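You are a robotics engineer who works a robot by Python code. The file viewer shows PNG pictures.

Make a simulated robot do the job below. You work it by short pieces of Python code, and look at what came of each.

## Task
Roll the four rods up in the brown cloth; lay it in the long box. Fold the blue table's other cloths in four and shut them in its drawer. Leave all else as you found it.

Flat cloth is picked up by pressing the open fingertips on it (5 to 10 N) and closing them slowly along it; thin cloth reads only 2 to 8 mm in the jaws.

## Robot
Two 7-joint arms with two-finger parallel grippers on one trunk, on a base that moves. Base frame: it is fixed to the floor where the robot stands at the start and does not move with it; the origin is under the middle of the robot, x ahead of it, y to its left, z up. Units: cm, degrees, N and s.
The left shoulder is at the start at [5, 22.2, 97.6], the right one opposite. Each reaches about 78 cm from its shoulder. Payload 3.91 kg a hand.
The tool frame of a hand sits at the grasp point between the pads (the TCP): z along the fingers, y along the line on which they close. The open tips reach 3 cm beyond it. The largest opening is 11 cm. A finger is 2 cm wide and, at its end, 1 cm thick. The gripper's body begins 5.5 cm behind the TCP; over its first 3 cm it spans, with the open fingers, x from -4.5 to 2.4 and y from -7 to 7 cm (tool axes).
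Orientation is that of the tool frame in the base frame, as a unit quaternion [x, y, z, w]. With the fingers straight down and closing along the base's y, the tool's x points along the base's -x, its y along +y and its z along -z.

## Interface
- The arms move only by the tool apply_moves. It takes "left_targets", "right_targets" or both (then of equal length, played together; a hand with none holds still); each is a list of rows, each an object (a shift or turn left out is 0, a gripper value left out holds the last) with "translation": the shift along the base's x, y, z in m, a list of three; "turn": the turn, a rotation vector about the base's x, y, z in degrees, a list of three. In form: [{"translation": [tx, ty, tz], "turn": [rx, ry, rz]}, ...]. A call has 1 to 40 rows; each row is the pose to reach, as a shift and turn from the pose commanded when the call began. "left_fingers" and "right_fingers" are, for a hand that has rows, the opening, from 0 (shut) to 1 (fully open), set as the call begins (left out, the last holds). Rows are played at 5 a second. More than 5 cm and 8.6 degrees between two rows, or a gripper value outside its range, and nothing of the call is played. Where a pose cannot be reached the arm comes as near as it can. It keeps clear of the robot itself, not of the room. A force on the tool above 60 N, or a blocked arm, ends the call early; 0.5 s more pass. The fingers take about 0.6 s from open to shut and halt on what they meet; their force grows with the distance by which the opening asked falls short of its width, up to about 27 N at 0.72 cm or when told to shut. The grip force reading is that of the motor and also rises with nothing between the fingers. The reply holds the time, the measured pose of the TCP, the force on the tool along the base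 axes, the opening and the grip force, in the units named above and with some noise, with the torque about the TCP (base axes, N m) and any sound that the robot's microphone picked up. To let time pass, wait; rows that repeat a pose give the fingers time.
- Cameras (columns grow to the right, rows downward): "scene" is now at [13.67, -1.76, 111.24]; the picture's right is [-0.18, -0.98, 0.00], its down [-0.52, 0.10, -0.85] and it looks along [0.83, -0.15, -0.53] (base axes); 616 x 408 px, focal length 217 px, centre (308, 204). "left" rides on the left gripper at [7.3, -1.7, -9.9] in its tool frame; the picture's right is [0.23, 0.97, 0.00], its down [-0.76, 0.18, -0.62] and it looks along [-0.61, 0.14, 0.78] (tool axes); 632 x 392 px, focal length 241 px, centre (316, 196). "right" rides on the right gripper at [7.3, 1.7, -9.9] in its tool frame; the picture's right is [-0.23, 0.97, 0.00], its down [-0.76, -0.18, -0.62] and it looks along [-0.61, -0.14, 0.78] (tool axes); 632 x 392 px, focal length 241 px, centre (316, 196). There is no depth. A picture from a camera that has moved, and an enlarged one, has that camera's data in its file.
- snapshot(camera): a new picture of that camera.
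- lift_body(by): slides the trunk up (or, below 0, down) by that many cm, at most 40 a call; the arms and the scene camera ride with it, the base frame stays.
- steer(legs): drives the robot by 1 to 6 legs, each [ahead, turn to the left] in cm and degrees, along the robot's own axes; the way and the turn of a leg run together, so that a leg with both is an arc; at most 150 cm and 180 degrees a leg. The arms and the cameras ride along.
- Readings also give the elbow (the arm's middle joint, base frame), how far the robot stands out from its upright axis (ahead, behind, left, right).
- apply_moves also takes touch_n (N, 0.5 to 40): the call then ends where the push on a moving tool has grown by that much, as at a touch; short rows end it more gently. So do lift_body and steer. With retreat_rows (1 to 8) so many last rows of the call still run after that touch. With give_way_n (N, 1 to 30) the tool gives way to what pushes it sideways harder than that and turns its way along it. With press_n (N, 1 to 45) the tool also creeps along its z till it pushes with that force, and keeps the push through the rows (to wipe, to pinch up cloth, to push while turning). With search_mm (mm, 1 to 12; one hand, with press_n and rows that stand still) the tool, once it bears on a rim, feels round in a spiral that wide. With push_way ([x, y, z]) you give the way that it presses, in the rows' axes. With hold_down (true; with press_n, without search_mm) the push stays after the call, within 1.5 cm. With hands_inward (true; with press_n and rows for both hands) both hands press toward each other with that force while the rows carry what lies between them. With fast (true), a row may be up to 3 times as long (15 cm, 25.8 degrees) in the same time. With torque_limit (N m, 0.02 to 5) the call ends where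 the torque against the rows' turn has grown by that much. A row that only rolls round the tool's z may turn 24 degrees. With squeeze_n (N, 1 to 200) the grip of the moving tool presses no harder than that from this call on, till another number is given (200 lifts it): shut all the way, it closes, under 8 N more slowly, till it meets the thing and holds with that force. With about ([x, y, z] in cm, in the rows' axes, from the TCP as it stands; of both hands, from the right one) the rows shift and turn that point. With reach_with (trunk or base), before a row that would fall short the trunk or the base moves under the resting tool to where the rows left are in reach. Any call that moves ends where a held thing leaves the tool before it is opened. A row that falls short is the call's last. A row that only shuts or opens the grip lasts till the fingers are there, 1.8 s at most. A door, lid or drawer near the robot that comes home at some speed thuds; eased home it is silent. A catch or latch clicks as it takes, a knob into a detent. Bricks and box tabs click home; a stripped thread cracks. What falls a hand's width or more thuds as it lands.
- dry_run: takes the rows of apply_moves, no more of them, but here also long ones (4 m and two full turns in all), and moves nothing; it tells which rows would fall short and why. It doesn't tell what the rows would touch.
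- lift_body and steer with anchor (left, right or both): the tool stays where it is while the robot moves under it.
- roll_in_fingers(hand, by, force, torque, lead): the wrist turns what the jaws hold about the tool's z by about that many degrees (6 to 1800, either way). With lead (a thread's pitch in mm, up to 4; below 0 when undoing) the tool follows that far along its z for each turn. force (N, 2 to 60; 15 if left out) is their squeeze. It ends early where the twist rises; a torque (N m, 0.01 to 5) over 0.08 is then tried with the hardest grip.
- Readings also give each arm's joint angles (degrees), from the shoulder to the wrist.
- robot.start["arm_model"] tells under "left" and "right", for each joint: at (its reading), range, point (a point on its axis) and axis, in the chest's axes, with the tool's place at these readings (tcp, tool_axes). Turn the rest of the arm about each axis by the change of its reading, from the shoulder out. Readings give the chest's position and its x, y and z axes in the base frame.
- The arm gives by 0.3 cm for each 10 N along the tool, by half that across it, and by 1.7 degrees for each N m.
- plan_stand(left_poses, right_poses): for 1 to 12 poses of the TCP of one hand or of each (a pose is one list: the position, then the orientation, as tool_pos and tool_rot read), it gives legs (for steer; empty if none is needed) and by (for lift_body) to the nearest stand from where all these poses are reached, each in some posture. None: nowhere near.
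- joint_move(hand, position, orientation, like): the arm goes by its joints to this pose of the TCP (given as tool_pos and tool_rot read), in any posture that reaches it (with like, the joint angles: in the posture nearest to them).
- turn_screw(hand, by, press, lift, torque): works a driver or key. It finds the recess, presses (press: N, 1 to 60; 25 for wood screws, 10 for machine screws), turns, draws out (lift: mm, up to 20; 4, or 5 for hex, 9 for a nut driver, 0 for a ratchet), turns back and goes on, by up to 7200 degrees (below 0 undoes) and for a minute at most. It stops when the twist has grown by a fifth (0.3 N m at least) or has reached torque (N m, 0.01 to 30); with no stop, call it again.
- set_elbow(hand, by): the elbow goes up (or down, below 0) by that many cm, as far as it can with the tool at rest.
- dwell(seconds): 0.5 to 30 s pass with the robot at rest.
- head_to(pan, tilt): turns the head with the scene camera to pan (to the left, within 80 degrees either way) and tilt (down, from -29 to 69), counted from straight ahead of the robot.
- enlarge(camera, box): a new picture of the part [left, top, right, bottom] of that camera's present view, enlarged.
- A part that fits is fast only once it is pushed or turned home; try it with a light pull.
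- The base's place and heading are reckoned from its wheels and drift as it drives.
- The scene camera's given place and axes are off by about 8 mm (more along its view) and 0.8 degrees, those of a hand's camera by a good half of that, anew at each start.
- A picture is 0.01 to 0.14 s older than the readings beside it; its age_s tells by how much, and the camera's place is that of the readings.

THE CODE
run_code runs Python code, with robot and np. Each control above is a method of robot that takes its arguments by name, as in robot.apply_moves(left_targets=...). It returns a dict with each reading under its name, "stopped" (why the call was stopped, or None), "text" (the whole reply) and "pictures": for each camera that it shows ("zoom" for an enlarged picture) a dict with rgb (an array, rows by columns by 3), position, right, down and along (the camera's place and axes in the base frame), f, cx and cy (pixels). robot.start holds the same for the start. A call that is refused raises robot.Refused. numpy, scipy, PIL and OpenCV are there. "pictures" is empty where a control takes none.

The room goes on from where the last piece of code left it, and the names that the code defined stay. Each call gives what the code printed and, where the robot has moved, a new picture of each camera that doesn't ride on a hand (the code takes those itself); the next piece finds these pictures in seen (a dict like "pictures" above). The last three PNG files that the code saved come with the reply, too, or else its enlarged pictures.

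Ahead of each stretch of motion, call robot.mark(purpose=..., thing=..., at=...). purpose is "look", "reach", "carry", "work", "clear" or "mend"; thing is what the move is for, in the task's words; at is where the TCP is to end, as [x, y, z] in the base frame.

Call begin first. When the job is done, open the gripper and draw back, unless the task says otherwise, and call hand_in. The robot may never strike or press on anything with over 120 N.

Request:
begin()

```text
The code runs in /workdir/runs/start0.
t: 0.0
left_tool_pos: [39.52, 8.15, 84.12]
left_tool_rot: [0.0, 1.0, 0.0, 0.0]
left_force: [0.0, 0.0, 0.0]
left_wrist_torque: [0.0, 0.0, 0.0]
left_width: 11.0
left_grip_force: 0.0
left_joint angles: [101.0, 30.9, -92.3, 108.0, -80.0, 90.2, -103.0]
left_elbow: [31.1, 35.8, 102.6]
right_tool_pos: [35.54, -23.94, 83.88]
right_tool_rot: [0.0, 1.0, 0.0, 0.001]
right_force: [0.0, 0.0, 0.0]
right_wrist_torque: [0.0, 0.0, 0.0]
right_width: 11.0
right_grip_force: 0.2
right_joint angles: [-31.8, 133.2, 30.8, 124.0, -63.2, 64.0, -129.1]
right_elbow: [17.6, -43.2, 114.7]
trunk travel left (down, up): [-21.8, 26.4]
robot x, y, heading: [-0.2, 0.18, 0.3]
stands out: [44.0, 29.0, 41.0, 51.0]
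chest position: [0.0, 0.0, 97.64]
chest axes: [[1.0, 0.0, 0.0], [0.0, 1.0, 0.0], [0.0, 0.0, 1.0]]
head pan, tilt: [-10.3, 32.2]
at 0 s; pictures: scene
```

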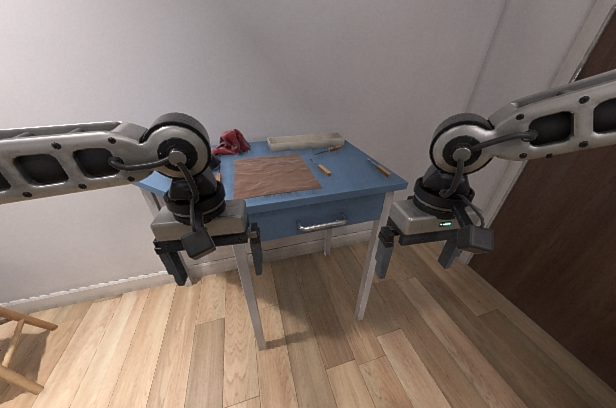

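```python
from PIL import Image
print(robot.start.keys())
print({k:v for k,v in robot.start.items() if k not in ('pictures','text')})
p=robot.start['pictures']['scene']
print({k:v for k,v in p.items() if k!='rgb'})
def save(pic,name,scale=1):
    im=Image.fromarray(np.asarray(pic['rgb']).astype('uint8'))
    if scale!=1: im=im.resize((int(im.width*scale),int(im.height*scale)),Image.LANCZOS)
    im.save(name)
r=robot.enlarge(camera='scene',box=[120,110,420,260])
z=r['pictures']['zoom']; print({k:v for k,v in z.items() if k!='rgb'}, z['rgb'].shape)
save(z,'z1.png')
for c in ('left','right'):
    r=robot.snapshot(camera=c); save(r['pictures'][c],c+'.png')
```

```text
dict_keys(['stopped', 'text', 't', 'left_tool_pos', 'left_tool_rot', 'left_force', 'left_wrist_torque', 'left_width', 'left_grip_force', 'left_joint angles', 'left_elbow', 'right_tool_pos', 'right_tool_rot', 'right_force', 'right_wrist_torque', 'right_width', 'right_grip_force', 'right_joint angles', 'right_elbow', 'trunk travel left (down, up)', 'robot x, y, heading', 'stands out', 'chest position', 'chest axes', 'head pan, tilt', 'pictures', 'arm_model'])
{'stopped': None, 't': 0.0, 'left_tool_pos': [39.52, 8.15, 84.12], 'left_tool_rot': [0.0, 1.0, 0.0, 0.0], 'left_force': [0.0, 0.0, 0.0], 'left_wrist_torque': [0.0, 0.0, 0.0], 'left_width': 11.0, 'left_grip_force': 0.0, 'left_joint angles': [101.0, 30.9, -92.3, 108.0, -80.0, 90.2, -103.0], 'left_elbow': [31.1, 35.8, 102.6], 'right_tool_pos': [35.54, -23.94, 83.88], 'right_tool_rot': [0.0, 1.0, 0.0, 0.001], 'right_force': [0.0, 0.0, 0.0], 'right_wrist_torque': [0.0, 0.0, 0.0], 'right_width': 11.0, 'right_grip_force': 0.2, 'right_joint angles': [-31.8, 133.2, 30.8, 124.0, -63.2, 64.0, -129.1], 'right_elbow': [17.6, -43.2, 114.7], 'trunk travel left (down, up)':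 [-21.8, 26.4], 'robot x, y, heading': [-0.2, 0.18, 0.3], 'stands out': [44.0, 29.0, 41.0, 51.0], 'chest position': [0.0, 0.0, 97.64], 'chest axes': [[1.0, 0.0, 0.0], [0.0, 1.0, 0.0], [0.0, 0.0, 1.0]], 'head pan, tilt': [-10.3, 32.2], 'arm_model': {'left': {'at': [101.02, 30.86, -92.33, 107.99, -80.0, 90.21, -103.02], 'range': [[-66.0, 170.0], [-23.0, 147.0], [-147.0, 147.0], [2.0, 144.0], [-164.0, 164.0], [-115.0, 115.0], [-172.0, 172.0]], 'point': [[5.0, 15.78, 0.0], [5.0, 22.22, 0.0], [12.52, 26.8, 1.47], [31.1, 35.78, 5.0], [35.09, 27.24, 5.39], [39.51, 8.16, 5.48], [39.52, 8.16, -0.02]], 'axis': [[0.0, -1.0, 0.0], [-0.1912, 0.0, 0.9816], [-0.8426, -0.513, -0.1641], [0.1706, 0.0349, -0.9847], [-0.2257, 0.9742, -0.0046], [0.9742, 0.2257, 0.0004], [-0.0006, 0.0009, 1.0]], 'slides': [False, False, False, False, False, False, False], 'tcp': [39.52, 8.15, -13.52], 'tool_axes': [[-1.0, -0.0003, -0.0006], [-0.0003, 1.0, -0.0009], [0.0006, -0.0009, -1.0]]}, 'right': {'at': [-31.77, 133.18, 30.76, 124.04, -63.19, 64.01, -129.07], 'range': [[-66.0, 170.0], [-23.0, 147.0], [-147.0, 147.0], [2.0, 144.0], [-164.0, 164.0], [-115.0, 115.0], [-172.0, 172.0]], 'point': [[5.0, -15.78, 0.0], [5.0, -22.22, 0.0], [8.22, -28.73, 5.19], [17.58, -43.23, 17.04], [24.43, -37.61, 13.82], [35.52, -23.93, 5.25], [35.53, -23.94, -0.25]], 'axis': [[0.0, -1.0, 0.0], [-0.8502, 0.0, 0.5265], [0.3603, -0.7292, 0.5818], [-0.1049, 0.588, 0.802], [0.5664, 0.6982, -0.4378], [-0.7769, 0.6297, -0.0009], [0.001, -0.0002, -1.0]], 'slides': [False, False, False, False, False, False, False], 'tcp': [35.54, -23.94, -13.75], 'tool_axes': [[-1.0, -0.0007, -0.001], [-0.0007, 1.0, -0.0002], [0.001, -0.0002, -1.0]]}}}
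{'position': array([ 13.67,  -1.76, 111.24]), 'right': array([-0.1785, -0.9839,  0.    ]), 'down': array([-0.5245,  0.0952, -0.8461]), 'along': array([ 0.8325, -0.151 , -0.5331]), 'f': 217.2, 'cx': 308.0, 'cy': 204.0, 'age_s': 0.071}
{'position': array([ 13.67,  -1.76, 111.24]), 'right': array([-0.1785, -0.9839,  0.    ]), 'down': array([-0.5245,  0.0952, -0.8461]), 'along': array([ 0.8325, -0.151 , -0.5331]), 'f': 446.0, 'cx': 386.0, 'cy': 243.0, 'age_s': 0.071} (408, 616, 3)
at 0 s; pictures: z1.png, left.png, right.png
```

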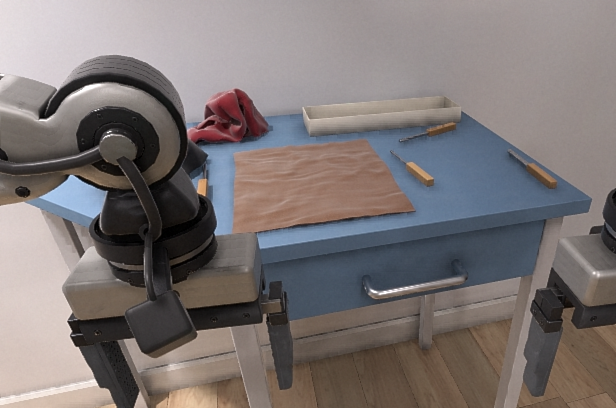

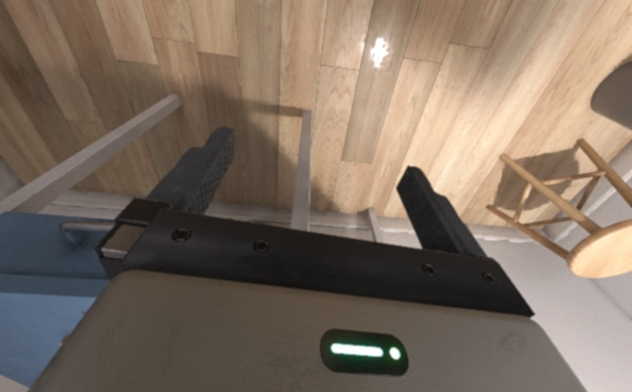

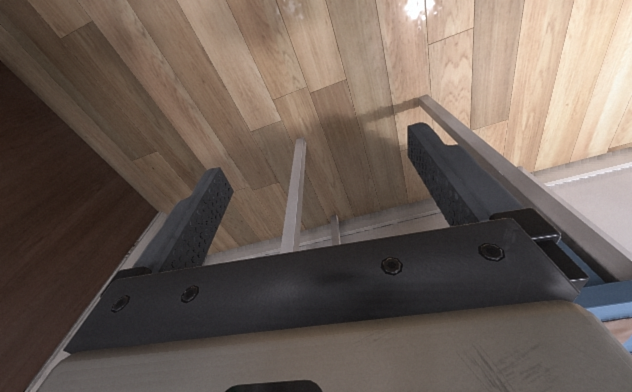

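```python
def ray(p,u,v):
    d=np.array(p['along'])+np.array(p['right'])*(u-p['cx'])/p['f']+np.array(p['down'])*(v-p['cy'])/p['f']
    return np.array(p['position'],float),d/np.linalg.norm(d)
def onz(p,u,v,z):
    o,d=ray(p,u,v); return o+d*(z-o[2])/d[2]
def proj(p,X):
    X=np.asarray(X,float)-np.array(p['position']); w=X@np.array(p['along'])
    return np.stack([p['cx']+p['f']*(X@np.array(p['right']))/w,p['cy']+p['f']*(X@np.array(p['down']))/w],-1)
def zoom(box,name,cam='scene',scale=1.5):
    r=robot.enlarge(camera=cam,box=box); z=r['pictures']['zoom']; save(z,name,scale)
    z=dict(z)
    z['f']*=scale; z['cx']=(z['cx']+0.5)*scale-0.5 if False else z['cx']*scale; z['cy']*=scale
    return z
S0=robot.start['pictures']['scene']
for n,uv in dict(fr=(360,320),fl=(262,349),br=(327,254)).items(): print(n,onz(S0,*uv,0))
za=zoom([120,120,270,220],'za.png')
zb=zoom([260,120,410,220],'zb.png')
zc=zoom([220,170,430,360],'zc.png')
```

```text
fr [ 71.22767541 -39.67428255   0.        ]
fl [66.37019619 10.49229708  0.        ]
br [120.06070461 -34.64157229   0.        ]
at 0 s; pictures: za.png, zb.png, zc.png
```

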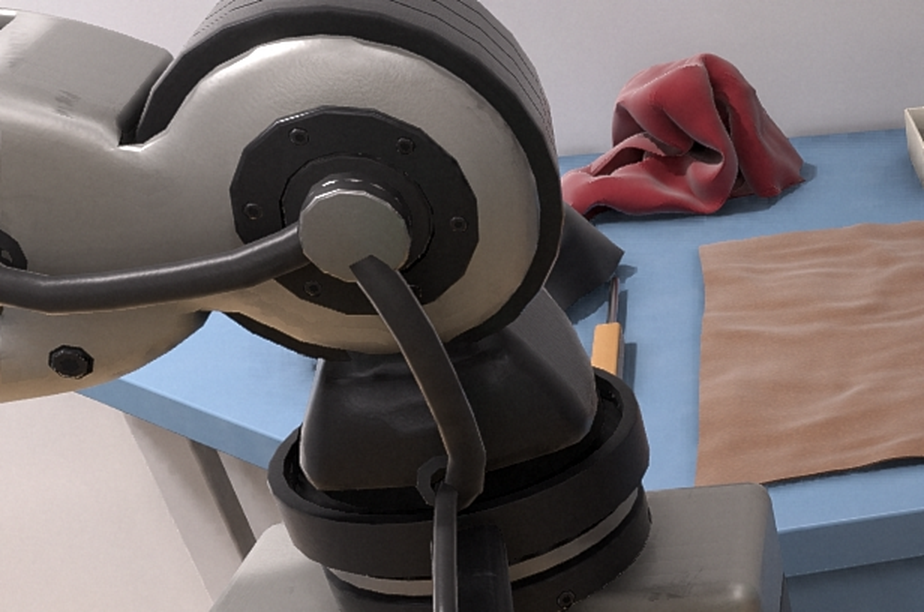

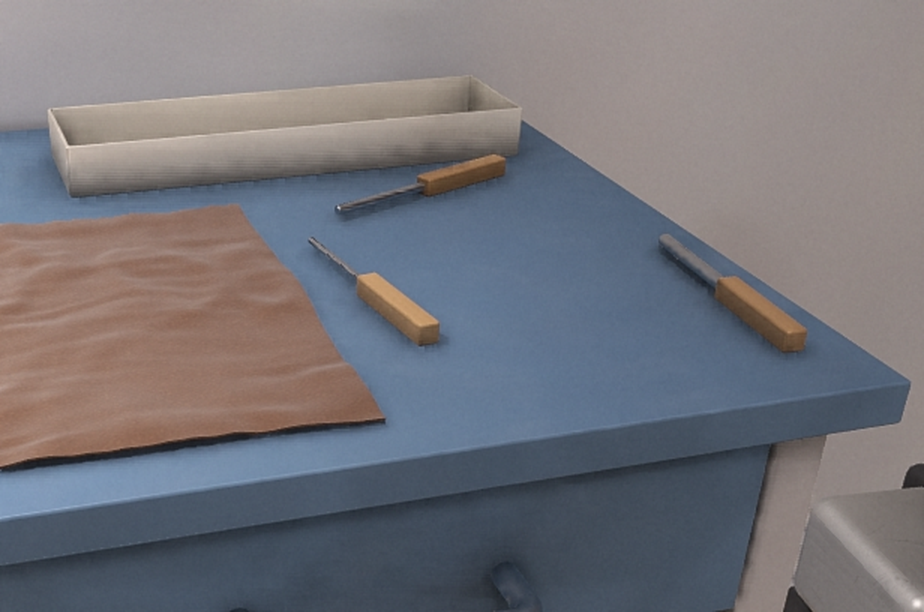

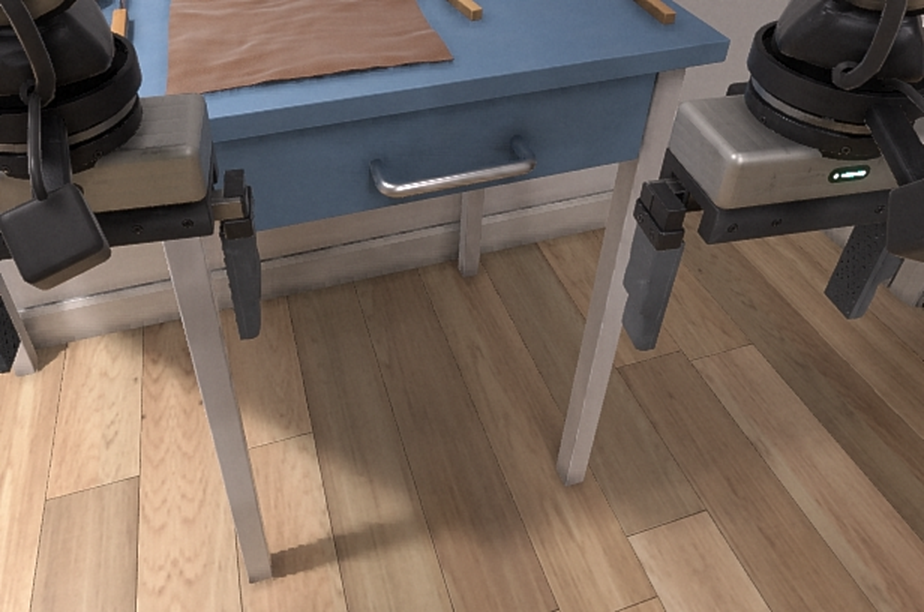

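```python
b=onz(zc,570,484,0); print(b)
o,d=ray(zc,668,72)
for z in range(64,82,2): print(z,onz(zc,668,72,z).round(1), 'corner',onz(zc,729,42,z).round(1))
b=onz(zc,261,580,0); print(b)
for z in (74,76,78):
  print(z)
  for n,uv in dict(cFR=(908,382),edgeL=(0,520),clFR=(384,420),clBR=(238,205),boxFL=(72,195),boxFR=(519,153),h1=(430,343),t1=(311,243),h2=(795,350),t2=(664,243),h3=(503,175),t3=(339,211)).items(): print(' ',n,onz(zb,*uv,z).round(1))
  for n,uv in dict(clFL=(697,486),clBL=(699,247),lE1=(80,395),lE2=(270,440),red1=(805,180),red2=(570,215),tip4=(614,280),dark=(624,255)).items(): print(' ',n,onz(za,*uv,z).round(1))
```

```text
[ 71.24345468 -38.86781667   0.        ]
64 [ 90.6 -52.4  64. ] corner [ 97.5 -65.9  64. ]
66 [ 87.3 -50.2  66. ] corner [ 93.9 -63.1  66. ]
68 [ 84.1 -48.1  68. ] corner [ 90.4 -60.4  68. ]
70 [ 80.8 -46.   70. ] corner [ 86.8 -57.7  70. ]
72 [ 77.6 -43.8  72. ] corner [ 83.3 -55.   72. ]
74 [ 74.3 -41.7  74. ] corner [ 79.7 -52.3  74. ]
76 [ 71.  -39.5  76. ] corner [ 76.2 -49.6  76. ]
78 [ 67.8 -37.4  78. ] corner [ 72.6 -46.9  78. ]
80 [ 64.5 -35.2  80. ] corner [ 69.1 -44.1  80. ]
[65.87211243 10.2168509   0.        ]
74
  cFR [ 80.2 -52.6  74. ]
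  edgeL [74.  3. 74.]
  clFR [ 81.2 -19.3  74. ]
  clBR [120.2 -16.1  74. ]
  boxFL [125.2  -2.6  74. ]
  boxFR [129.7 -43.7  74. ]
  h1 [ 91.1 -24.7  74. ]
  t1 [110.5 -20.5  74. ]
  h2 [ 85.8 -47.9  74. ]
  t2 [105.6 -47.4  74. ]
  h3 [123.8 -40.2  74. ]
  t3 [117.3 -24.1  74. ]
  clFL [79.1 11.6 74. ]
  clBL [116.1  15.3  74. ]
  lE1 [97.  49.9 74. ]
  lE2 [88.8 36.4 74. ]
  red1 [131.2   7.9  74. ]
  red2 [125.4  26.4  74. ]
  tip4 [110.3  20.7  74. ]
  dark [115.4  20.7  74. ]
76
  cFR [ 76.6 -49.9  76. ]
  edgeL [70.8  2.8 76. ]
  clFR [ 77.6 -18.3  76. ]
  clBR [114.5 -15.3  76. ]
  boxFL [119.2  -2.6  76. ]
  boxFR [123.5 -41.4  76. ]
  h1 [ 86.9 -23.5  76. ]
  t1 [105.3 -19.4  76. ]
  h2 [ 81.9 -45.5  76. ]
  t2 [100.7 -45.   76. ]
  h3 [117.9 -38.2  76. ]
  t3 [111.7 -22.9  76. ]
  clFL [75.6 10.9 76. ]
  clBL [110.6  14.4  76. ]
  lE1 [92.5 47.2 76. ]
  lE2 [84.8 34.3 76. ]
  red1 [124.8   7.4  76. ]
  red2 [119.4  24.9  76. ]
  tip4 [105.2  19.5  76. ]
  dark [109.9  19.5  76. ]
78
  cFR [ 73.1 -47.1  78. ]
  edgeL [67.5  2.5 78. ]
  clFR [ 73.9 -17.4  78. ]
  clBR [108.8 -14.6  78. ]
  boxFL [113.2  -2.5  78. ]
  boxFR [117.2 -39.2  78. ]
  h1 [ 82.8 -22.3  78. ]
  t1 [100.1 -18.4  78. ]
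  h2 [ 78.1 -43.   78. ]
  t2 [ 95.7 -42.5  78. ]
  h3 [112.  -36.1  78. ]
  t3 [106.1 -21.7  78. ]
  clFL [72.  10.2 78. ]
  clBL [105.1  13.5  78. ]
  lE1 [88.1 44.4 78. ]
  lE2 [80.7 32.3 78. ]
  red1 [118.5   6.8  78. ]
  red2 [113.4  23.4  78. ]
  tip4 [100.   18.3  78. ]
  dark [104.5  18.3  78. ]
at 0 s; pictures: none, as the robot has not moved
```

```python
from scipy.spatial.transform import Rotation as Rot, Slerp
ST=dict(robot.start)
def upd(r,show=True):
    global ST
    for k,v in r.items():
        if k not in('pictures','text'): ST[k]=v
    if show:
        s=f"t={r.get('t')} stop={r.get('stopped')}"
        for h in ('left','right'):
            if h+'_tool_pos' in r: s+=f"\n {h[0].upper()} {r[h+'_tool_pos']} q{r[h+'_tool_rot']} F{r[h+'_force']} w{r[h+'_width']} g{r[h+'_grip_force']}"
        print(s)
    return r
robot.mark(purpose='look',thing='blue table',at=[39.5,8,104])
r=upd(robot.lift_body(by=20)); print(r['text'])
rows=lambda d,n:[{'translation':list(np.array(d)*(i+1)/n/100)} for i in range(n)]
print(robot.dry_run(left_targets=rows([-8,32,-4],8),right_targets=rows([-4,-16,-4],8))['text'])
```

```text
t=2.9 stop=None
 L [39.53, 8.17, 104.01] q[0.0, 1.0, 0.0, 0.0] F[0.0, 1.2, -0.5] w11.0 g0.1
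 R [35.53, -23.95, 103.79] q[0.0, 1.0, 0.0, 0.0] F[0.3, 1.7, 0.6] w11.0 g0.0
t: 2.9
left_tool_pos: [39.53, 8.17, 104.01]
left_tool_rot: [0.0, 1.0, 0.0, 0.0]
left_force: [0.0, 1.2, -0.5]
left_wrist_torque: [-0.12, -0.1, 0.03]
left_width: 11.0
left_grip_force: 0.1
left_joint angles: [101.0, 30.9, -92.5, 108.0, -80.1, 90.1, -103.0]
left_elbow: [31.1, 35.8, 122.6]
right_tool_pos: [35.53, -23.95, 103.79]
right_tool_rot: [0.0, 1.0, 0.0, 0.0]
right_force: [0.3, 1.7, 0.6]
right_wrist_torque: [0.06, 0.1, 0.0]
right_width: 11.0
right_grip_force: 0.0
right_joint angles: [-31.8, 133.2, 30.6, 124.1, -63.3, 63.8, -129.0]
right_elbow: [17.6, -43.2, 134.71]
trunk travel left (down, up): [-41.8, 6.4]
robot x, y, heading: [-0.2, 0.18, 0.3]
stands out: [44.0, 29.0, 42.0, 50.0]
chest position: [0.01, -0.0, 117.64]
chest axes: [[1.0, 0.0, -0.0001], [0.0, 1.0, 0.0], [0.0001, 0.0, 1.0]]
head pan, tilt: [-10.3, 32.2]
every row is in reach
at 3 s; pictures: scene
```

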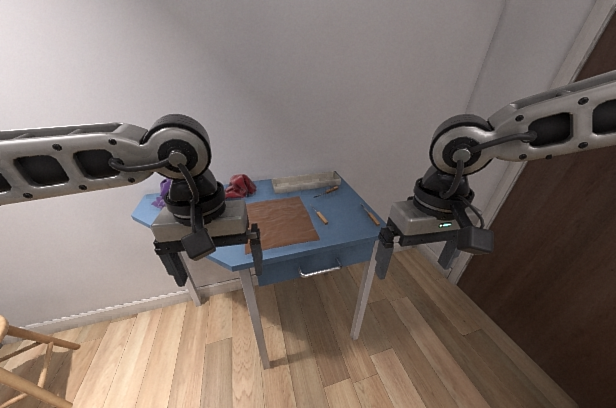

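```python
S1=seen['scene']
robot.mark(purpose='look',thing='blue table',at=[31.5,40,100])
r=upd(robot.apply_moves(left_targets=rows([-8,32,-4],8),right_targets=rows([-4,-16,-4],8)))
r=upd(robot.head_to(pan=0,tilt=38))
S2=robot.snapshot(camera='scene')['pictures']['scene']
print(r['text'])
zd=zoom([170,130,440,300],'zd.png',scale=2)
```

```text
t=5.0 stop=None
 L [31.5, 40.14, 100.13] q[0.0, 1.0, -0.001, 0.001] F[-0.6, 0.4, 0.1] w11.0 g0.0
 R [31.53, -40.01, 99.84] q[0.0, 1.0, 0.0, 0.001] F[1.3, 1.0, 0.8] w11.0 g0.1
t=6.1 stop=None
 L [31.5, 40.16, 100.11] q[0.0, 1.0, -0.001, 0.001] F[-0.5, 0.5, 0.0] w11.0 g0.1
 R [31.52, -39.97, 99.86] q[0.0, 1.0, 0.0, 0.001] F[1.4, 1.4, 0.9] w11.0 g0.0
t: 6.1
left_tool_pos: [31.5, 40.16, 100.11]
left_tool_rot: [0.0, 1.0, -0.001, 0.001]
left_force: [-0.5, 0.5, 0.0]
left_wrist_torque: [-0.06, -0.18, -0.06]
left_width: 11.0
left_grip_force: 0.1
left_joint angles: [95.9, 93.5, -92.8, 121.7, -88.6, 92.7, -151.7]
left_elbow: [5.2, 52.1, 117.7]
right_tool_pos: [31.52, -39.97, 99.86]
right_tool_rot: [0.0, 1.0, 0.0, 0.001]
right_force: [1.4, 1.4, 0.9]
right_wrist_torque: [0.06, 0.24, 0.08]
right_width: 11.0
right_grip_force: 0.0
right_joint angles: [10.5, 104.8, -17.2, 122.0, -80.8, 77.1, -152.6]
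right_elbow: [5.6, -51.1, 125.0]
trunk travel left (down, up): [-41.8, 6.4]
robot x, y, heading: [-0.2, 0.18, 0.3]
stands out: [36.0, 29.0, 58.0, 58.0]
chest position: [0.0, -0.0, 117.73]
chest axes: [[1.0, 0.0, 0.0], [0.0, 1.0, 0.0], [0.0, 0.0, 1.0]]
head pan, tilt: [0.0, 37.9]
at 6 s; pictures: scene, zd.png
```

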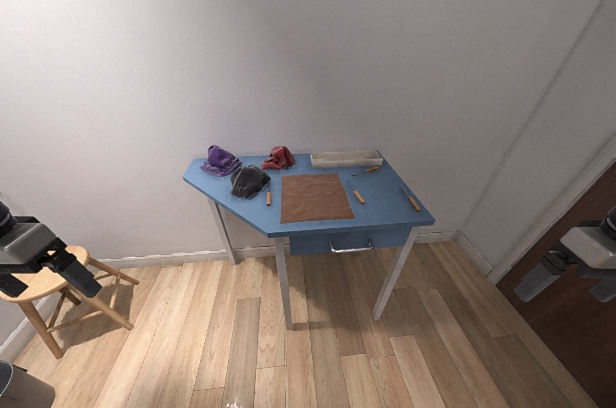

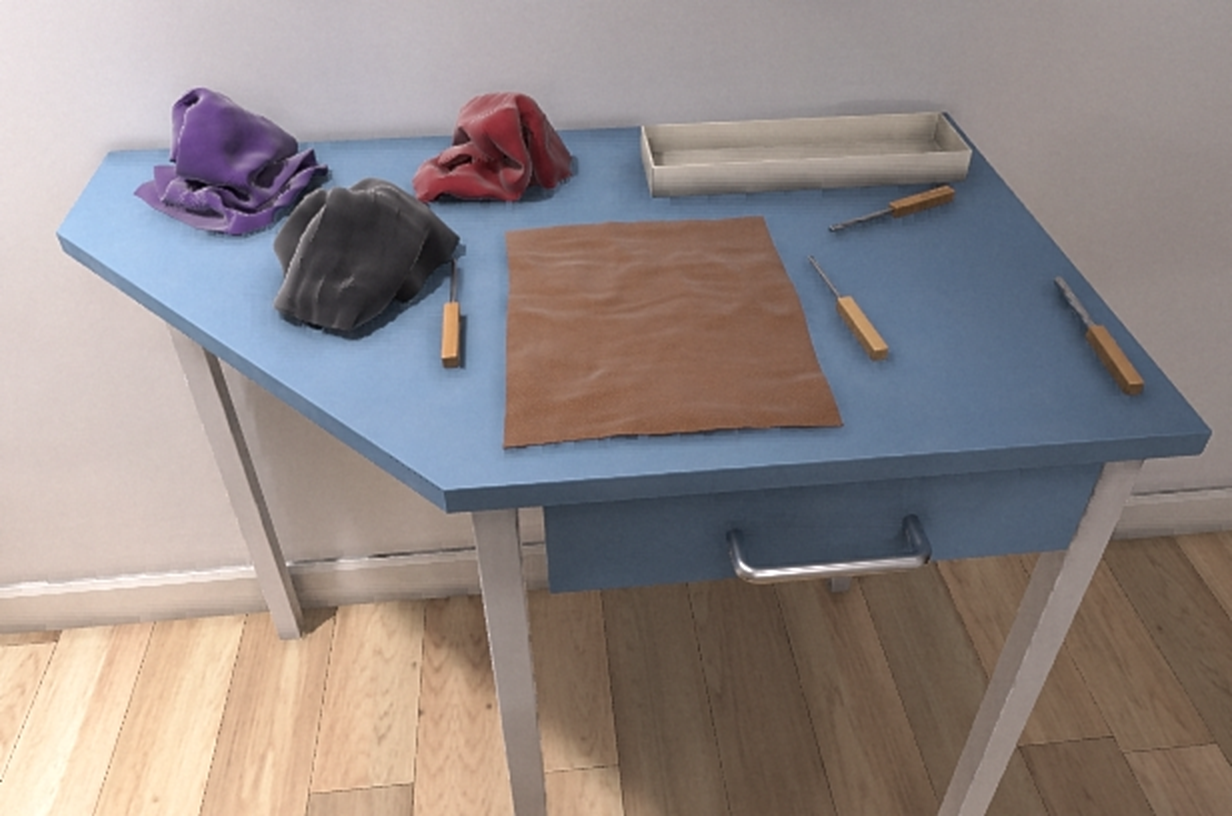

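```python
def tri(*obs):
    A=np.zeros((3,3));b=np.zeros(3);R=[]
    for p,u,v in obs:
        o,d=ray(p,u,v);M=np.eye(3)-np.outer(d,d);A+=M;b+=M@o;R.append((o,M))
    X=np.linalg.solve(A,b); return X.round(2),round(float(max(np.linalg.norm(M@(X-o)) for o,M in R)),2)
print('corner',tri((zb,908,382),(zd,1209,432)))
print('clFR',tri((zb,384,420),(zd,843,426)))
print('clBR',tri((zb,238,205),(zd,763,217)))
print('clFL',tri((za,697,486),(zd,504,446)))
print('clBL',tri((za,699,247),(zd,506,232)))
print('box top FL',tri((zb,68,147),(zd,652,166)))
print('box top FR',tri((zb,521,108),(zd,971,150)))
print('box top BL',tri((zb,49,109),(zd,641,126)))
print('box top BR',tri((zb,470,76),(zd,941,113)))
print('box bot FL',tri((zb,72,195),(zd,653,195)))
print('handle L',tri((zc,385,190),(zd,748,575)))
print('handle R',tri((zc,530,166),(zd,925,558)))
for n,uv in dict(FR=(1209,432),FL=(444,490),L=(58,235),BL=(108,153),BR=(947,112)).items(): print(n,onz(zd,*uv,79).round(1))
ze=zoom([192,138,248,182],'ze.png');zf=zoom([222,158,278,202],'zf.png');zg=zoom([252,136,304,176],'zg.png')
```

```text
corner (array([ 67.84, -42.97,  80.96]), 0.12)
clFR (array([ 68.59, -15.95,  80.95]), 0.04)
clBR (array([ 98.42, -13.12,  81.61]), 0.06)
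clFL (array([65.82,  8.96, 81.53]), 0.07)
clBL (array([96.14, 11.92, 81.27]), 0.04)
box top FL (array([103.46,  -2.36,  84.55]), 0.11)
box top FR (array([106.67, -35.1 ,  84.7 ]), 0.09)
box top BL (array([112.35,  -1.34,  84.74]), 0.1)
box top BR (array([115.13, -33.91,  84.97]), 0.06)
box bot FL (array([103.57,  -2.42,  81.22]), 0.02)
handle L (array([61.54, -8.62, 72.45]), 0.17)
handle R (array([ 64.36, -22.85,  71.07]), 0.01)
FR [ 70.1 -44.6  79. ]
FL [63.9 13.4 79. ]
L [99.4 57.3 79. ]
BL [117.6  59.8  79. ]
BR [128.8 -39.3  79. ]
at 6 s; pictures: ze.png, zf.png, zg.png
```

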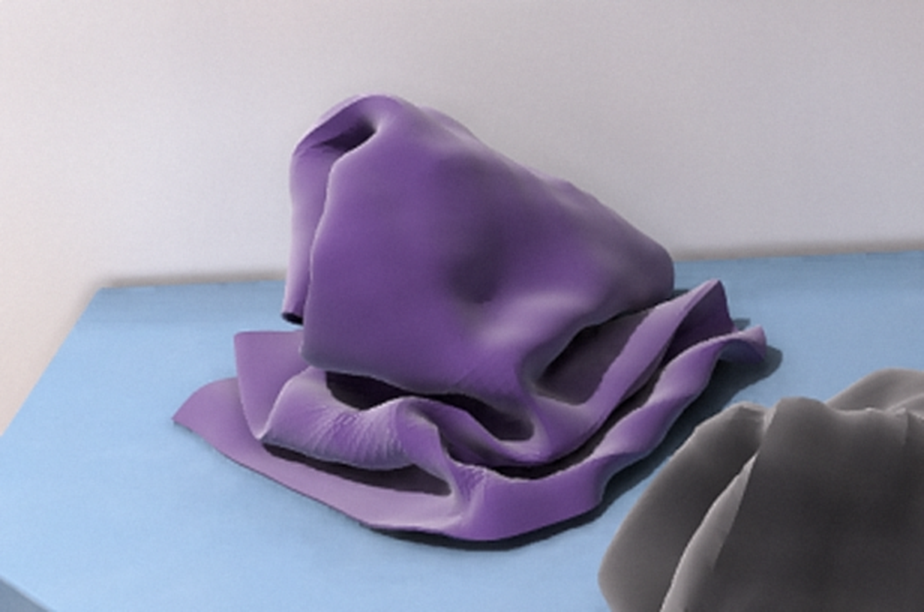

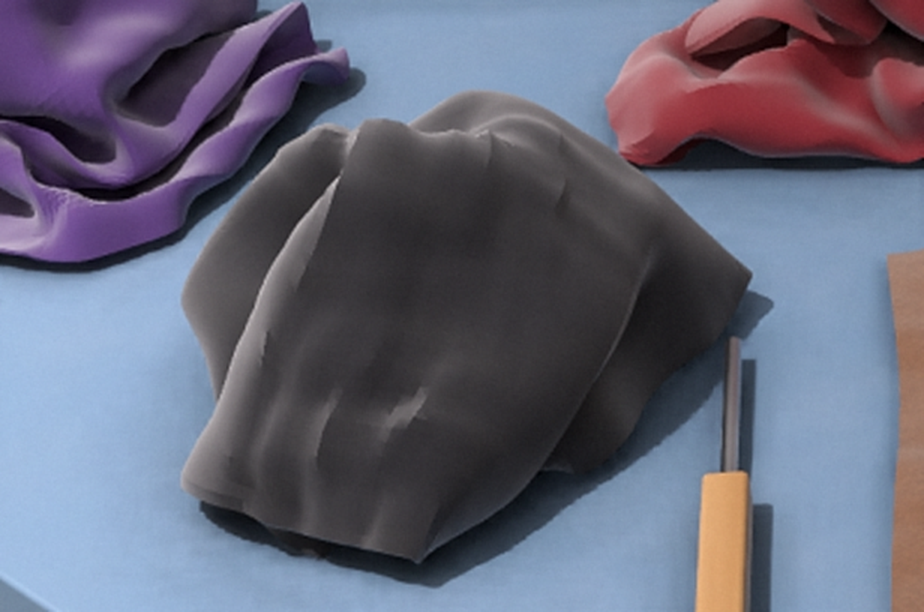

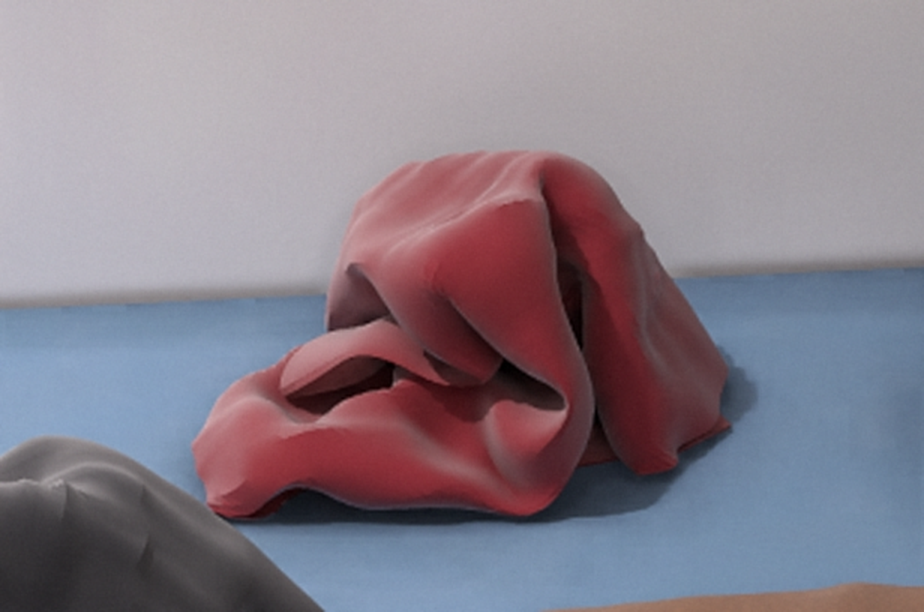

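```python
for n,uv in dict(FR=(1209,432),FL=(444,490),L=(58,235),BL=(108,153),BR=(947,112)).items(): print(n,onz(zd,*uv,81).round(1))
for n,uv in dict(legFL=(289,329),legFR=(376,319),legBL=(236,264)).items(): print(n,onz(S2,*uv,0).round(1))
robot.mark(purpose='look',thing='blue table',at=[31.5,40,100])
r=upd(robot.head_to(pan=0,tilt=56))
```

```text
FR [ 67.9 -42.8  81. ]
FL [61.9 12.8 81. ]
L [96. 55. 81.]
BL [113.5  57.5  81. ]
BR [124.3 -37.7  81. ]
legFL [66.5 10.7  0. ]
legFR [ 71.9 -39.5   0. ]
legBL [110.4  51.9   0. ]
t=7.3 stop=None
 L [31.5, 40.17, 100.12] q[0.0, 1.0, -0.001, 0.001] F[-0.6, 0.5, -0.1] w11.0 g0.0
 R [31.52, -39.97, 99.87] q[0.0, 1.0, 0.0, 0.001] F[1.4, 1.4, 0.9] w11.0 g0.1
at 7 s; pictures: scene
```

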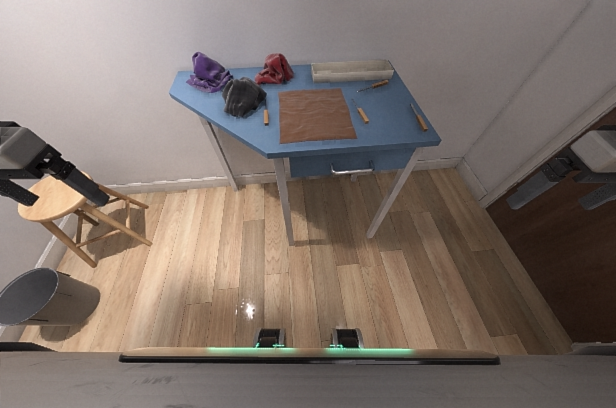

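```python
S3=seen['scene']; print({k:v for k,v in S3.items() if k!='rgb'})
for uv in [(270,328),(347,328)]:
    for z in (0,5,10): print(uv,z,onz(S3,*uv,z).round(1))
for uv in [(120,355),(500,357)]:
    for z in (100,115,120): print(uv,z,onz(S3,*uv,z).round(1))
zz=zoom([230,300,390,380],'zz.png')
```

```text
{'position': array([ 11.69,   0.  , 127.65]), 'right': array([-1.e-04, -1.e+00,  0.e+00]), 'down': array([-8.288e-01,  1.000e-04, -5.596e-01]), 'along': array([ 5.596e-01, -1.000e-04, -8.288e-01]), 'f': 217.2, 'cx': 308.0, 'cy': 204.0, 'age_s': 0.08}
(270, 328) 0 [21.3 19.4  0. ]
(270, 328) 5 [20.9 18.7  5. ]
(270, 328) 10 [20.5 17.9 10. ]
(347, 328) 0 [ 21.3 -20.    0. ]
(347, 328) 5 [ 20.9 -19.2   5. ]
(347, 328) 10 [ 20.5 -18.4  10. ]
(120, 355) 100 [ 11.3  19.7 100. ]
(120, 355) 115 [ 11.5   9.  115. ]
(120, 355) 120 [ 11.6   5.4 120. ]
(500, 357) 100 [ 11.1 -20.  100. ]
(500, 357) 115 [ 11.4  -9.1 115. ]
(500, 357) 120 [ 11.5  -5.5 120. ]
at 7 s; pictures: zz.png
```

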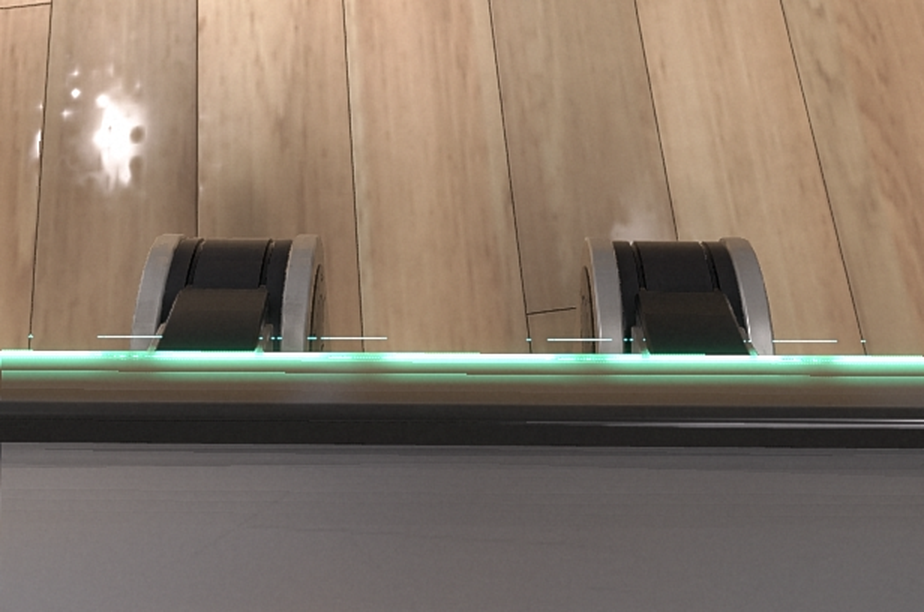

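```python
from scipy.optimize import fsolve
def arc(s,leg):
    x,y,h=s; L,a=leg; h0=np.radians(h); ar=np.radians(a)
    c=L if abs(ar)<1e-6 else 2*L/ar*np.sin(ar/2)
    return (x+c*np.cos(h0+ar/2),y+c*np.sin(h0+ar/2),h+a)
def scurve(s,goal,sign=1):
    def f(v):
        L,a=v; e=arc(arc(s,(L,a)),(L,goal[2]-s[2]-a)); return [e[0]-goal[0],e[1]-goal[1]]
    L,a=fsolve(f,[sign*np.hypot(goal[0]-s[0],goal[1]-s[1])/2,0.1]); return [[float(L),float(a)],[float(L),float(goal[2]-s[2]-a)]]
legs=scurve(ST['robot x, y, heading'],(39.9,-6.7,6.2)); print(legs)
robot.mark(purpose='reach',thing='rods',at=[75,-43,100])
r=upd(robot.steer(legs=legs)); print(r['text'])
```

```text
[[20.527140547065315, -23.015262674604042], [20.527140547065315, 28.915262674604044]]
t=14.7 stop=stopped in leg 2: the robot was blocked (the scanner: something stands in the base's way); the commanded pose is now the measured one
 L [67.25, 34.79, 100.08] q[-0.033, 0.999, -0.001, 0.001] F[-0.2, 1.0, -0.2] w11.0 g0.1
 R [72.56, -45.13, 99.91] q[-0.033, 0.999, 0.0, 0.001] F[0.9, -0.5, 0.3] w11.0 g0.1
t: 14.7
left_tool_pos: [67.25, 34.79, 100.08]
left_tool_rot: [-0.033, 0.999, -0.001, 0.001]
left_force: [-0.2, 1.0, -0.2]
left_wrist_torque: [-0.14, -0.06, 0.09]
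left_width: 11.0
left_grip_force: 0.1
left_joint angles: [95.7, 93.5, -92.7, 121.7, -88.7, 92.7, -151.7]
left_elbow: [40.2, 44.9, 117.7]
right_tool_pos: [72.56, -45.13, 99.91]
right_tool_rot: [-0.033, 0.999, 0.0, 0.001]
right_force: [0.9, -0.5, 0.3]
right_wrist_torque: [0.33, 0.27, 0.04]
right_width: 11.0
right_grip_force: 0.1
right_joint angles: [10.5, 104.7, -17.0, 122.0, -80.8, 77.2, -152.5]
right_elbow: [47.4, -58.0, 124.9]
trunk travel left (down, up): [-41.9, 6.3]
robot x, y, heading: [38.51, -7.3, 3.9]
stands out: [36.0, 29.0, 58.0, 58.0]
chest position: [38.46, -7.34, 117.73]
chest axes: [[0.9978, 0.0657, 0.0], [-0.0657, 0.9978, 0.0], [0.0, 0.0, 1.0]]
head pan, tilt: [0.0, 56.0]
stops so far: 1
stopped in leg 2: the robot was blocked (the scanner: something stands in the base's way); the commanded pose is now the measured one
at 15 s; pictures: scene
```

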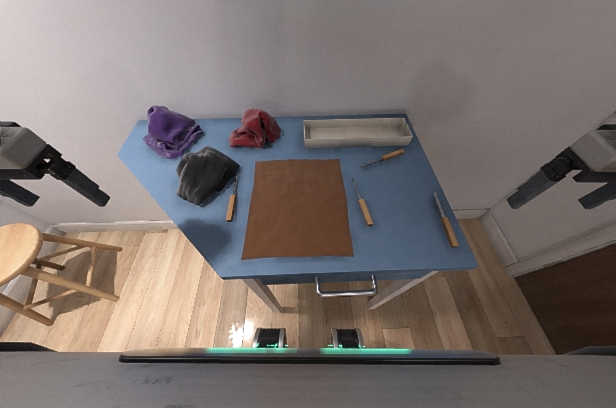

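```python
import cv2
from PIL import ImageDraw
ZT=81.0
S4=seen['scene']
def grab(box,cam='scene'):
    return robot.enlarge(camera=cam,box=[float(b) for b in box])['pictures']['zoom']
def ortho(pics,xr,yr,z=None,s=12,name='o.png',grid=5,marks=()):
    z=ZT if z is None else z
    H=int((xr[1]-xr[0])*s);W=int((yr[1]-yr[0])*s)
    X=xr[1]-(np.arange(H)+.5)/s;Y=yr[1]-(np.arange(W)+.5)/s
    P=np.stack([np.repeat(X[:,None],W,1),np.repeat(Y[None],H,0),np.full((H,W),z)],-1)
    out=np.zeros((H,W,3),np.uint8)
    for p in pics:
        uv=proj(p,P).astype(np.float32)-0.5; im=np.asarray(p['rgb']).astype(np.uint8)
        ok=(uv[...,0]>=0)&(uv[...,0]<=im.shape[1]-1)&(uv[...,1]>=0)&(uv[...,1]<=im.shape[0]-1)&(((P-p['position'])@p['along'])>0)
        w=cv2.remap(im,uv[...,0],uv[...,1],cv2.INTER_CUBIC); out[ok]=w[ok]
    raw=out.copy()
    I=Image.fromarray(out);D=ImageDraw.Draw(I,'RGBA')
    if grid:
        for x in np.arange(np.ceil(xr[0]/grid)*grid,xr[1],grid):
            v=(xr[1]-x)*s;D.line([(0,v),(W,v)],fill=(255,255,255,60));D.text((2,v-11),f'{x:g}',fill=(255,255,0,255))
        for y in np.arange(np.ceil(yr[0]/grid)*grid,yr[1],grid):
            u=(yr[1]-y)*s;D.line([(u,0),(u,H)],fill=(255,255,255,60));D.text((u+2,2),f'{y:g}',fill=(255,255,0,255))
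    for m in marks:
        u=(yr[1]-m[1])*s;v=(xr[1]-m[0])*s;D.ellipse([u-3,v-3,u+3,v+3],outline=(0,255,0,255))
    I.save(name); return raw
def tiles(xr,yr,z=None,n=(2,2)):
    z=ZT if z is None else z
    p=robot.snapshot(camera='scene')['pictures']['scene']
    uv=proj(p,[[x,y,z] for x in xr for y in yr]); l,t=np.maximum(uv.min(0),0); r_,b=np.minimum(uv.max(0),[616,408])
    out=[p]
    for i in range(n[0]):
        for j in range(n[1]):
            out.append(grab([max(0,l+(r_-l)*i/n[0]-2),max(0,t+(b-t)*j/n[1]-2),min(616,l+(r_-l)*(i+1)/n[0]+2),min(408,t+(b-t)*(j+1)/n[1]+2)]))
    return out
T=tiles((58,126),(-48,30),n=(3,2))
raw=ortho(T,(58,126),(-48,30),s=15)
```

```text
at 15 s; pictures: o.png
```

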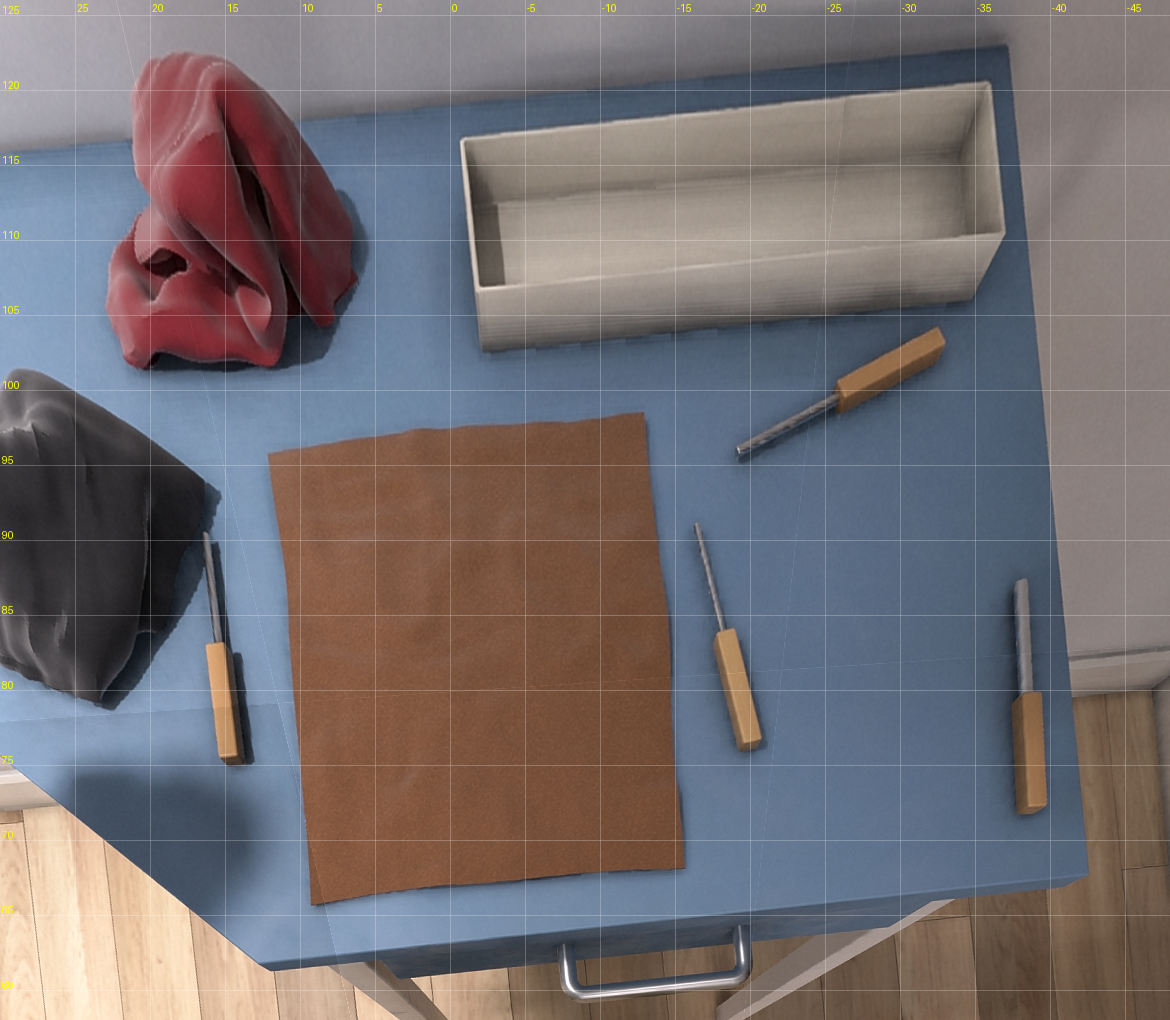

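```python
def zoomat(X,half,name,cam='scene',scale=1.5):
    p=robot.snapshot(camera=cam)['pictures'][cam]
    u,v=proj(p,X); asp=p['rgb'].shape[0]/p['rgb'].shape[1]
    W,H=p['rgb'].shape[1],p['rgb'].shape[0]
    u=min(max(u,half),W-half); v=min(max(v,half*asp),H-half*asp)
    return zoom([float(u-half),float(v-half*asp),float(u+half),float(v+half*asp)],name,cam,scale)
zD=zoomat([99.5,-26,81.5],40,'zD.png'); zB=zoomat([82,-18,81.5],45,'zB.png'); zC=zoomat([79,-38,81.5],50,'zC.png')
```

```text
at 15 s; pictures: zD.png, zB.png, zC.png
```

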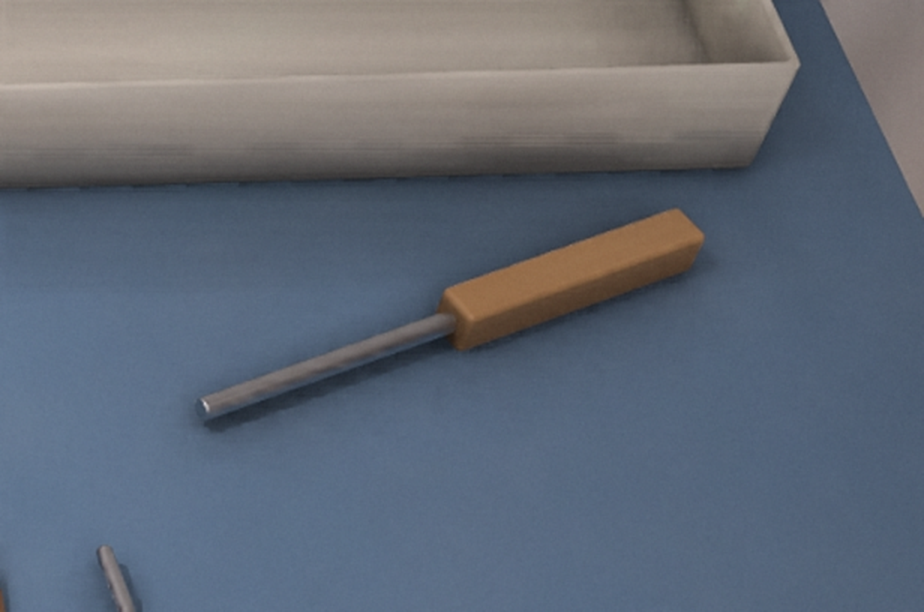

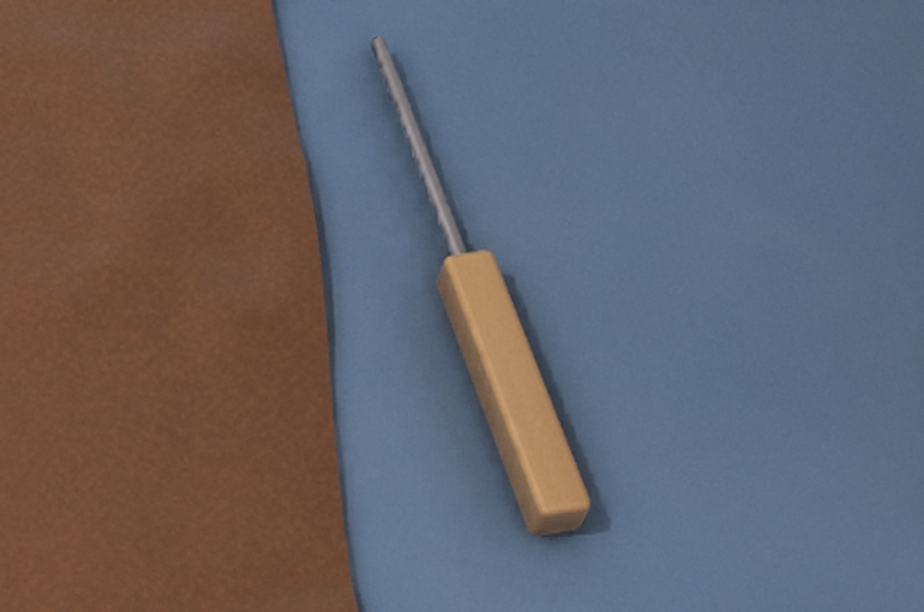

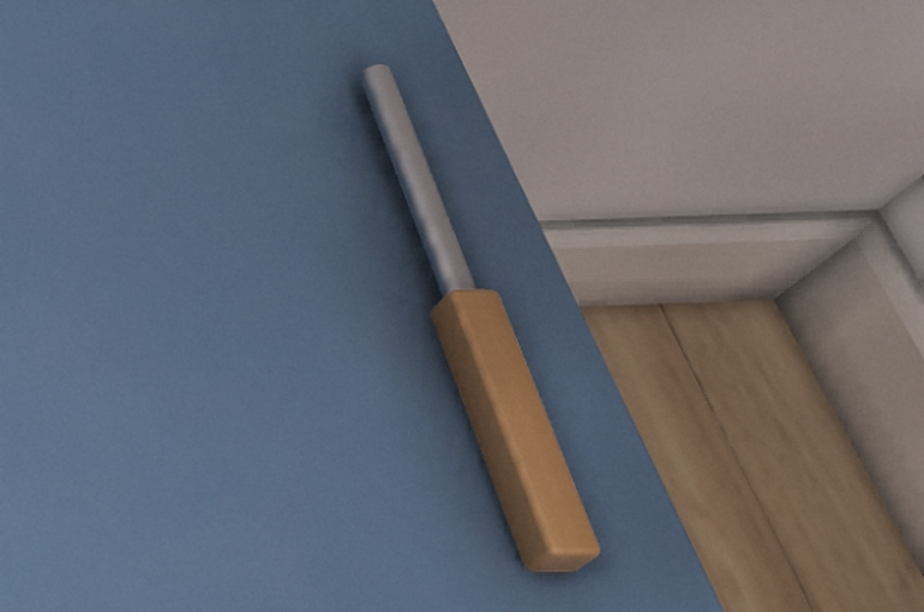

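```python
zA=zoomat([82,15,81.5],45,'zA.png')
h=1.25
for n,z_,pts,bot,tip in [('D',zD,[(442,292),(677,209),(704,235),(466,320)],(461,349),(202,408)),('B',zB,[(446,257),(491,252),(590,505),(541,512)],(533,533),(377,42)),('C',zC,[(447,293),(497,291),(600,551),(549,557)],(531,572),(376,70))]:
    P=np.array([onz(z_,*uv,ZT+h) for uv in pts]); print(n,P.round(2).tolist(),'ctr',P.mean(0).round(2),'bot',onz(z_,*bot,ZT).round(2),'tip',onz(z_,*tip,ZT+h/2).round(2))
    print('  sides',[round(float(np.linalg.norm(P[i]-P[i-1])),2) for i in range(4)])

# ---- motion helpers
def Rq(q): return Rot.from_quat(q)
def pose(h): return np.array(ST[h+'_tool_pos'],float),Rq(ST[h+'_tool_rot'])
DOWN=Rq([0,1,0,0])
def ori(yaw=0,tilt=0,tdir=0):
    """fingers down, closing along base y turned by yaw; then fingers leaned by tilt toward heading tdir"""
    R=Rot.from_euler('z',yaw,degrees=True)*DOWN
    a=np.radians(tdir); ax=np.array([np.sin(a),-np.cos(a),0])
    return Rot.from_rotvec(ax*np.radians(tilt))*R
CMD={h:pose(h) for h in('left','right')}
def path(h,wps,step=4.0,astep=8.0,start=None):
    p0,R0=start or CMD[h]; out=[]
    for w in wps:
        p1=np.array(w[0],float); R1=w[1] if len(w)>1 and w[1] is not None else R0
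        st=w[2] if len(w)>2 else step
        n=max(1,int(np.ceil(max(np.linalg.norm(p1-p0)/st,np.degrees((R1*R0.inv()).magnitude())/astep)-1e-6)))
        rv=(R1*R0.inv()).as_rotvec()
        for i in range(1,n+1): out.append((p0+(p1-p0)*i/n,Rot.from_rotvec(rv*i/n)*R0))
        p0,R0=p1,R1
    return out
def torows(h,P):
    p0,R0=CMD[h]
    return [{'translation':[float(x) for x in (p-p0)/100],'turn':[float(x) for x in np.degrees((R*R0.inv()).as_rotvec())]} for p,R in P]
def stretch(P,n,h):
    if len(P)==n: return P
    Q=[CMD[h]]+P; out=[]
    for i in range(1,n+1):
        t=i*len(P)/n; k=min(int(t),len(P)-1); f=t-k
        out.append((Q[k][0]*(1-f)+Q[k+1][0]*f,Rot.from_rotvec((Q[k+1][1]*Q[k][1].inv()).as_rotvec()*f)*Q[k][1]))
    return out
def move(L=None,R=None,lf=None,rf=None,dry=False,show=True,**kw):
    D={h:P for h,P in(('left',L),('right',R)) if P is not None}
    n=max(len(P) for P in D.values()); D={h:stretch(P,n,h) for h,P in D.items()}
    a={h+'_targets':torows(h,P) for h,P in D.items()}
    if dry:
        t=robot.dry_run(**a)['text']; print('dry',n,'rows:',t); return t
    if lf is not None: a['left_fingers']=float(lf)
    if rf is not None: a['right_fingers']=float(rf)
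    r=upd(robot.apply_moves(**a,**kw),show)
    for h,P in D.items():
        m=pose(h)
        CMD[h]=P[-1] if (not r['stopped'] and 'press_n' not in kw and np.linalg.norm(m[0]-P[-1][0])<0.6) else m
    extra=[l for l in r['text'].split('\n') if not any(l.startswith(k) for k in('t:','left_','right_','trunk','robot x','stands','chest','head'))]
    if extra and show: print('  >>',' | '.join(extra))
    return r
def sync():
    for h in('left','right'): CMD[h]=pose(h)
def hold(h,n=1): return [CMD[h]]*n
def snap(c,name=None,scale=1.5):
    p=robot.snapshot(camera=c)['pictures'][c]
    if name: save(p,name,scale)
    q=dict(p)
    if name:
        for k in('f','cx','cy'): q[k]=p[k]*scale
    return q
```

```text
D [[99.18, -25.23, 82.25], [102.72, -31.79, 82.25], [101.76, -32.32, 82.25], [98.2, -25.72, 82.25]] ctr [100.47 -28.77  82.25] bot [ 98.45 -25.98  81.  ] tip [ 95.3  -18.97  81.62]
  sides [1.09, 7.45, 1.09, 7.5]
B [[82.94, -17.52, 82.25], [83.17, -18.65, 82.25], [76.09, -20.38, 82.25], [75.83, -19.23, 82.25]] ctr [ 79.51 -18.94  82.25] bot [ 75.96 -19.34  81.  ] tip [ 90.42 -16.27  81.62]
  sides [7.31, 1.15, 7.29, 1.18]
C [[78.9, -37.21, 82.25], [79.05, -38.54, 82.25], [71.78, -38.89, 82.25], [71.54, -37.61, 82.25]] ctr [ 75.32 -38.06  82.25] bot [ 71.69 -37.9   81.  ] tip [ 86.71 -37.67  81.62]
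  sides [7.38, 1.33, 7.28, 1.3]
at 15 s; pictures: zA.png
```

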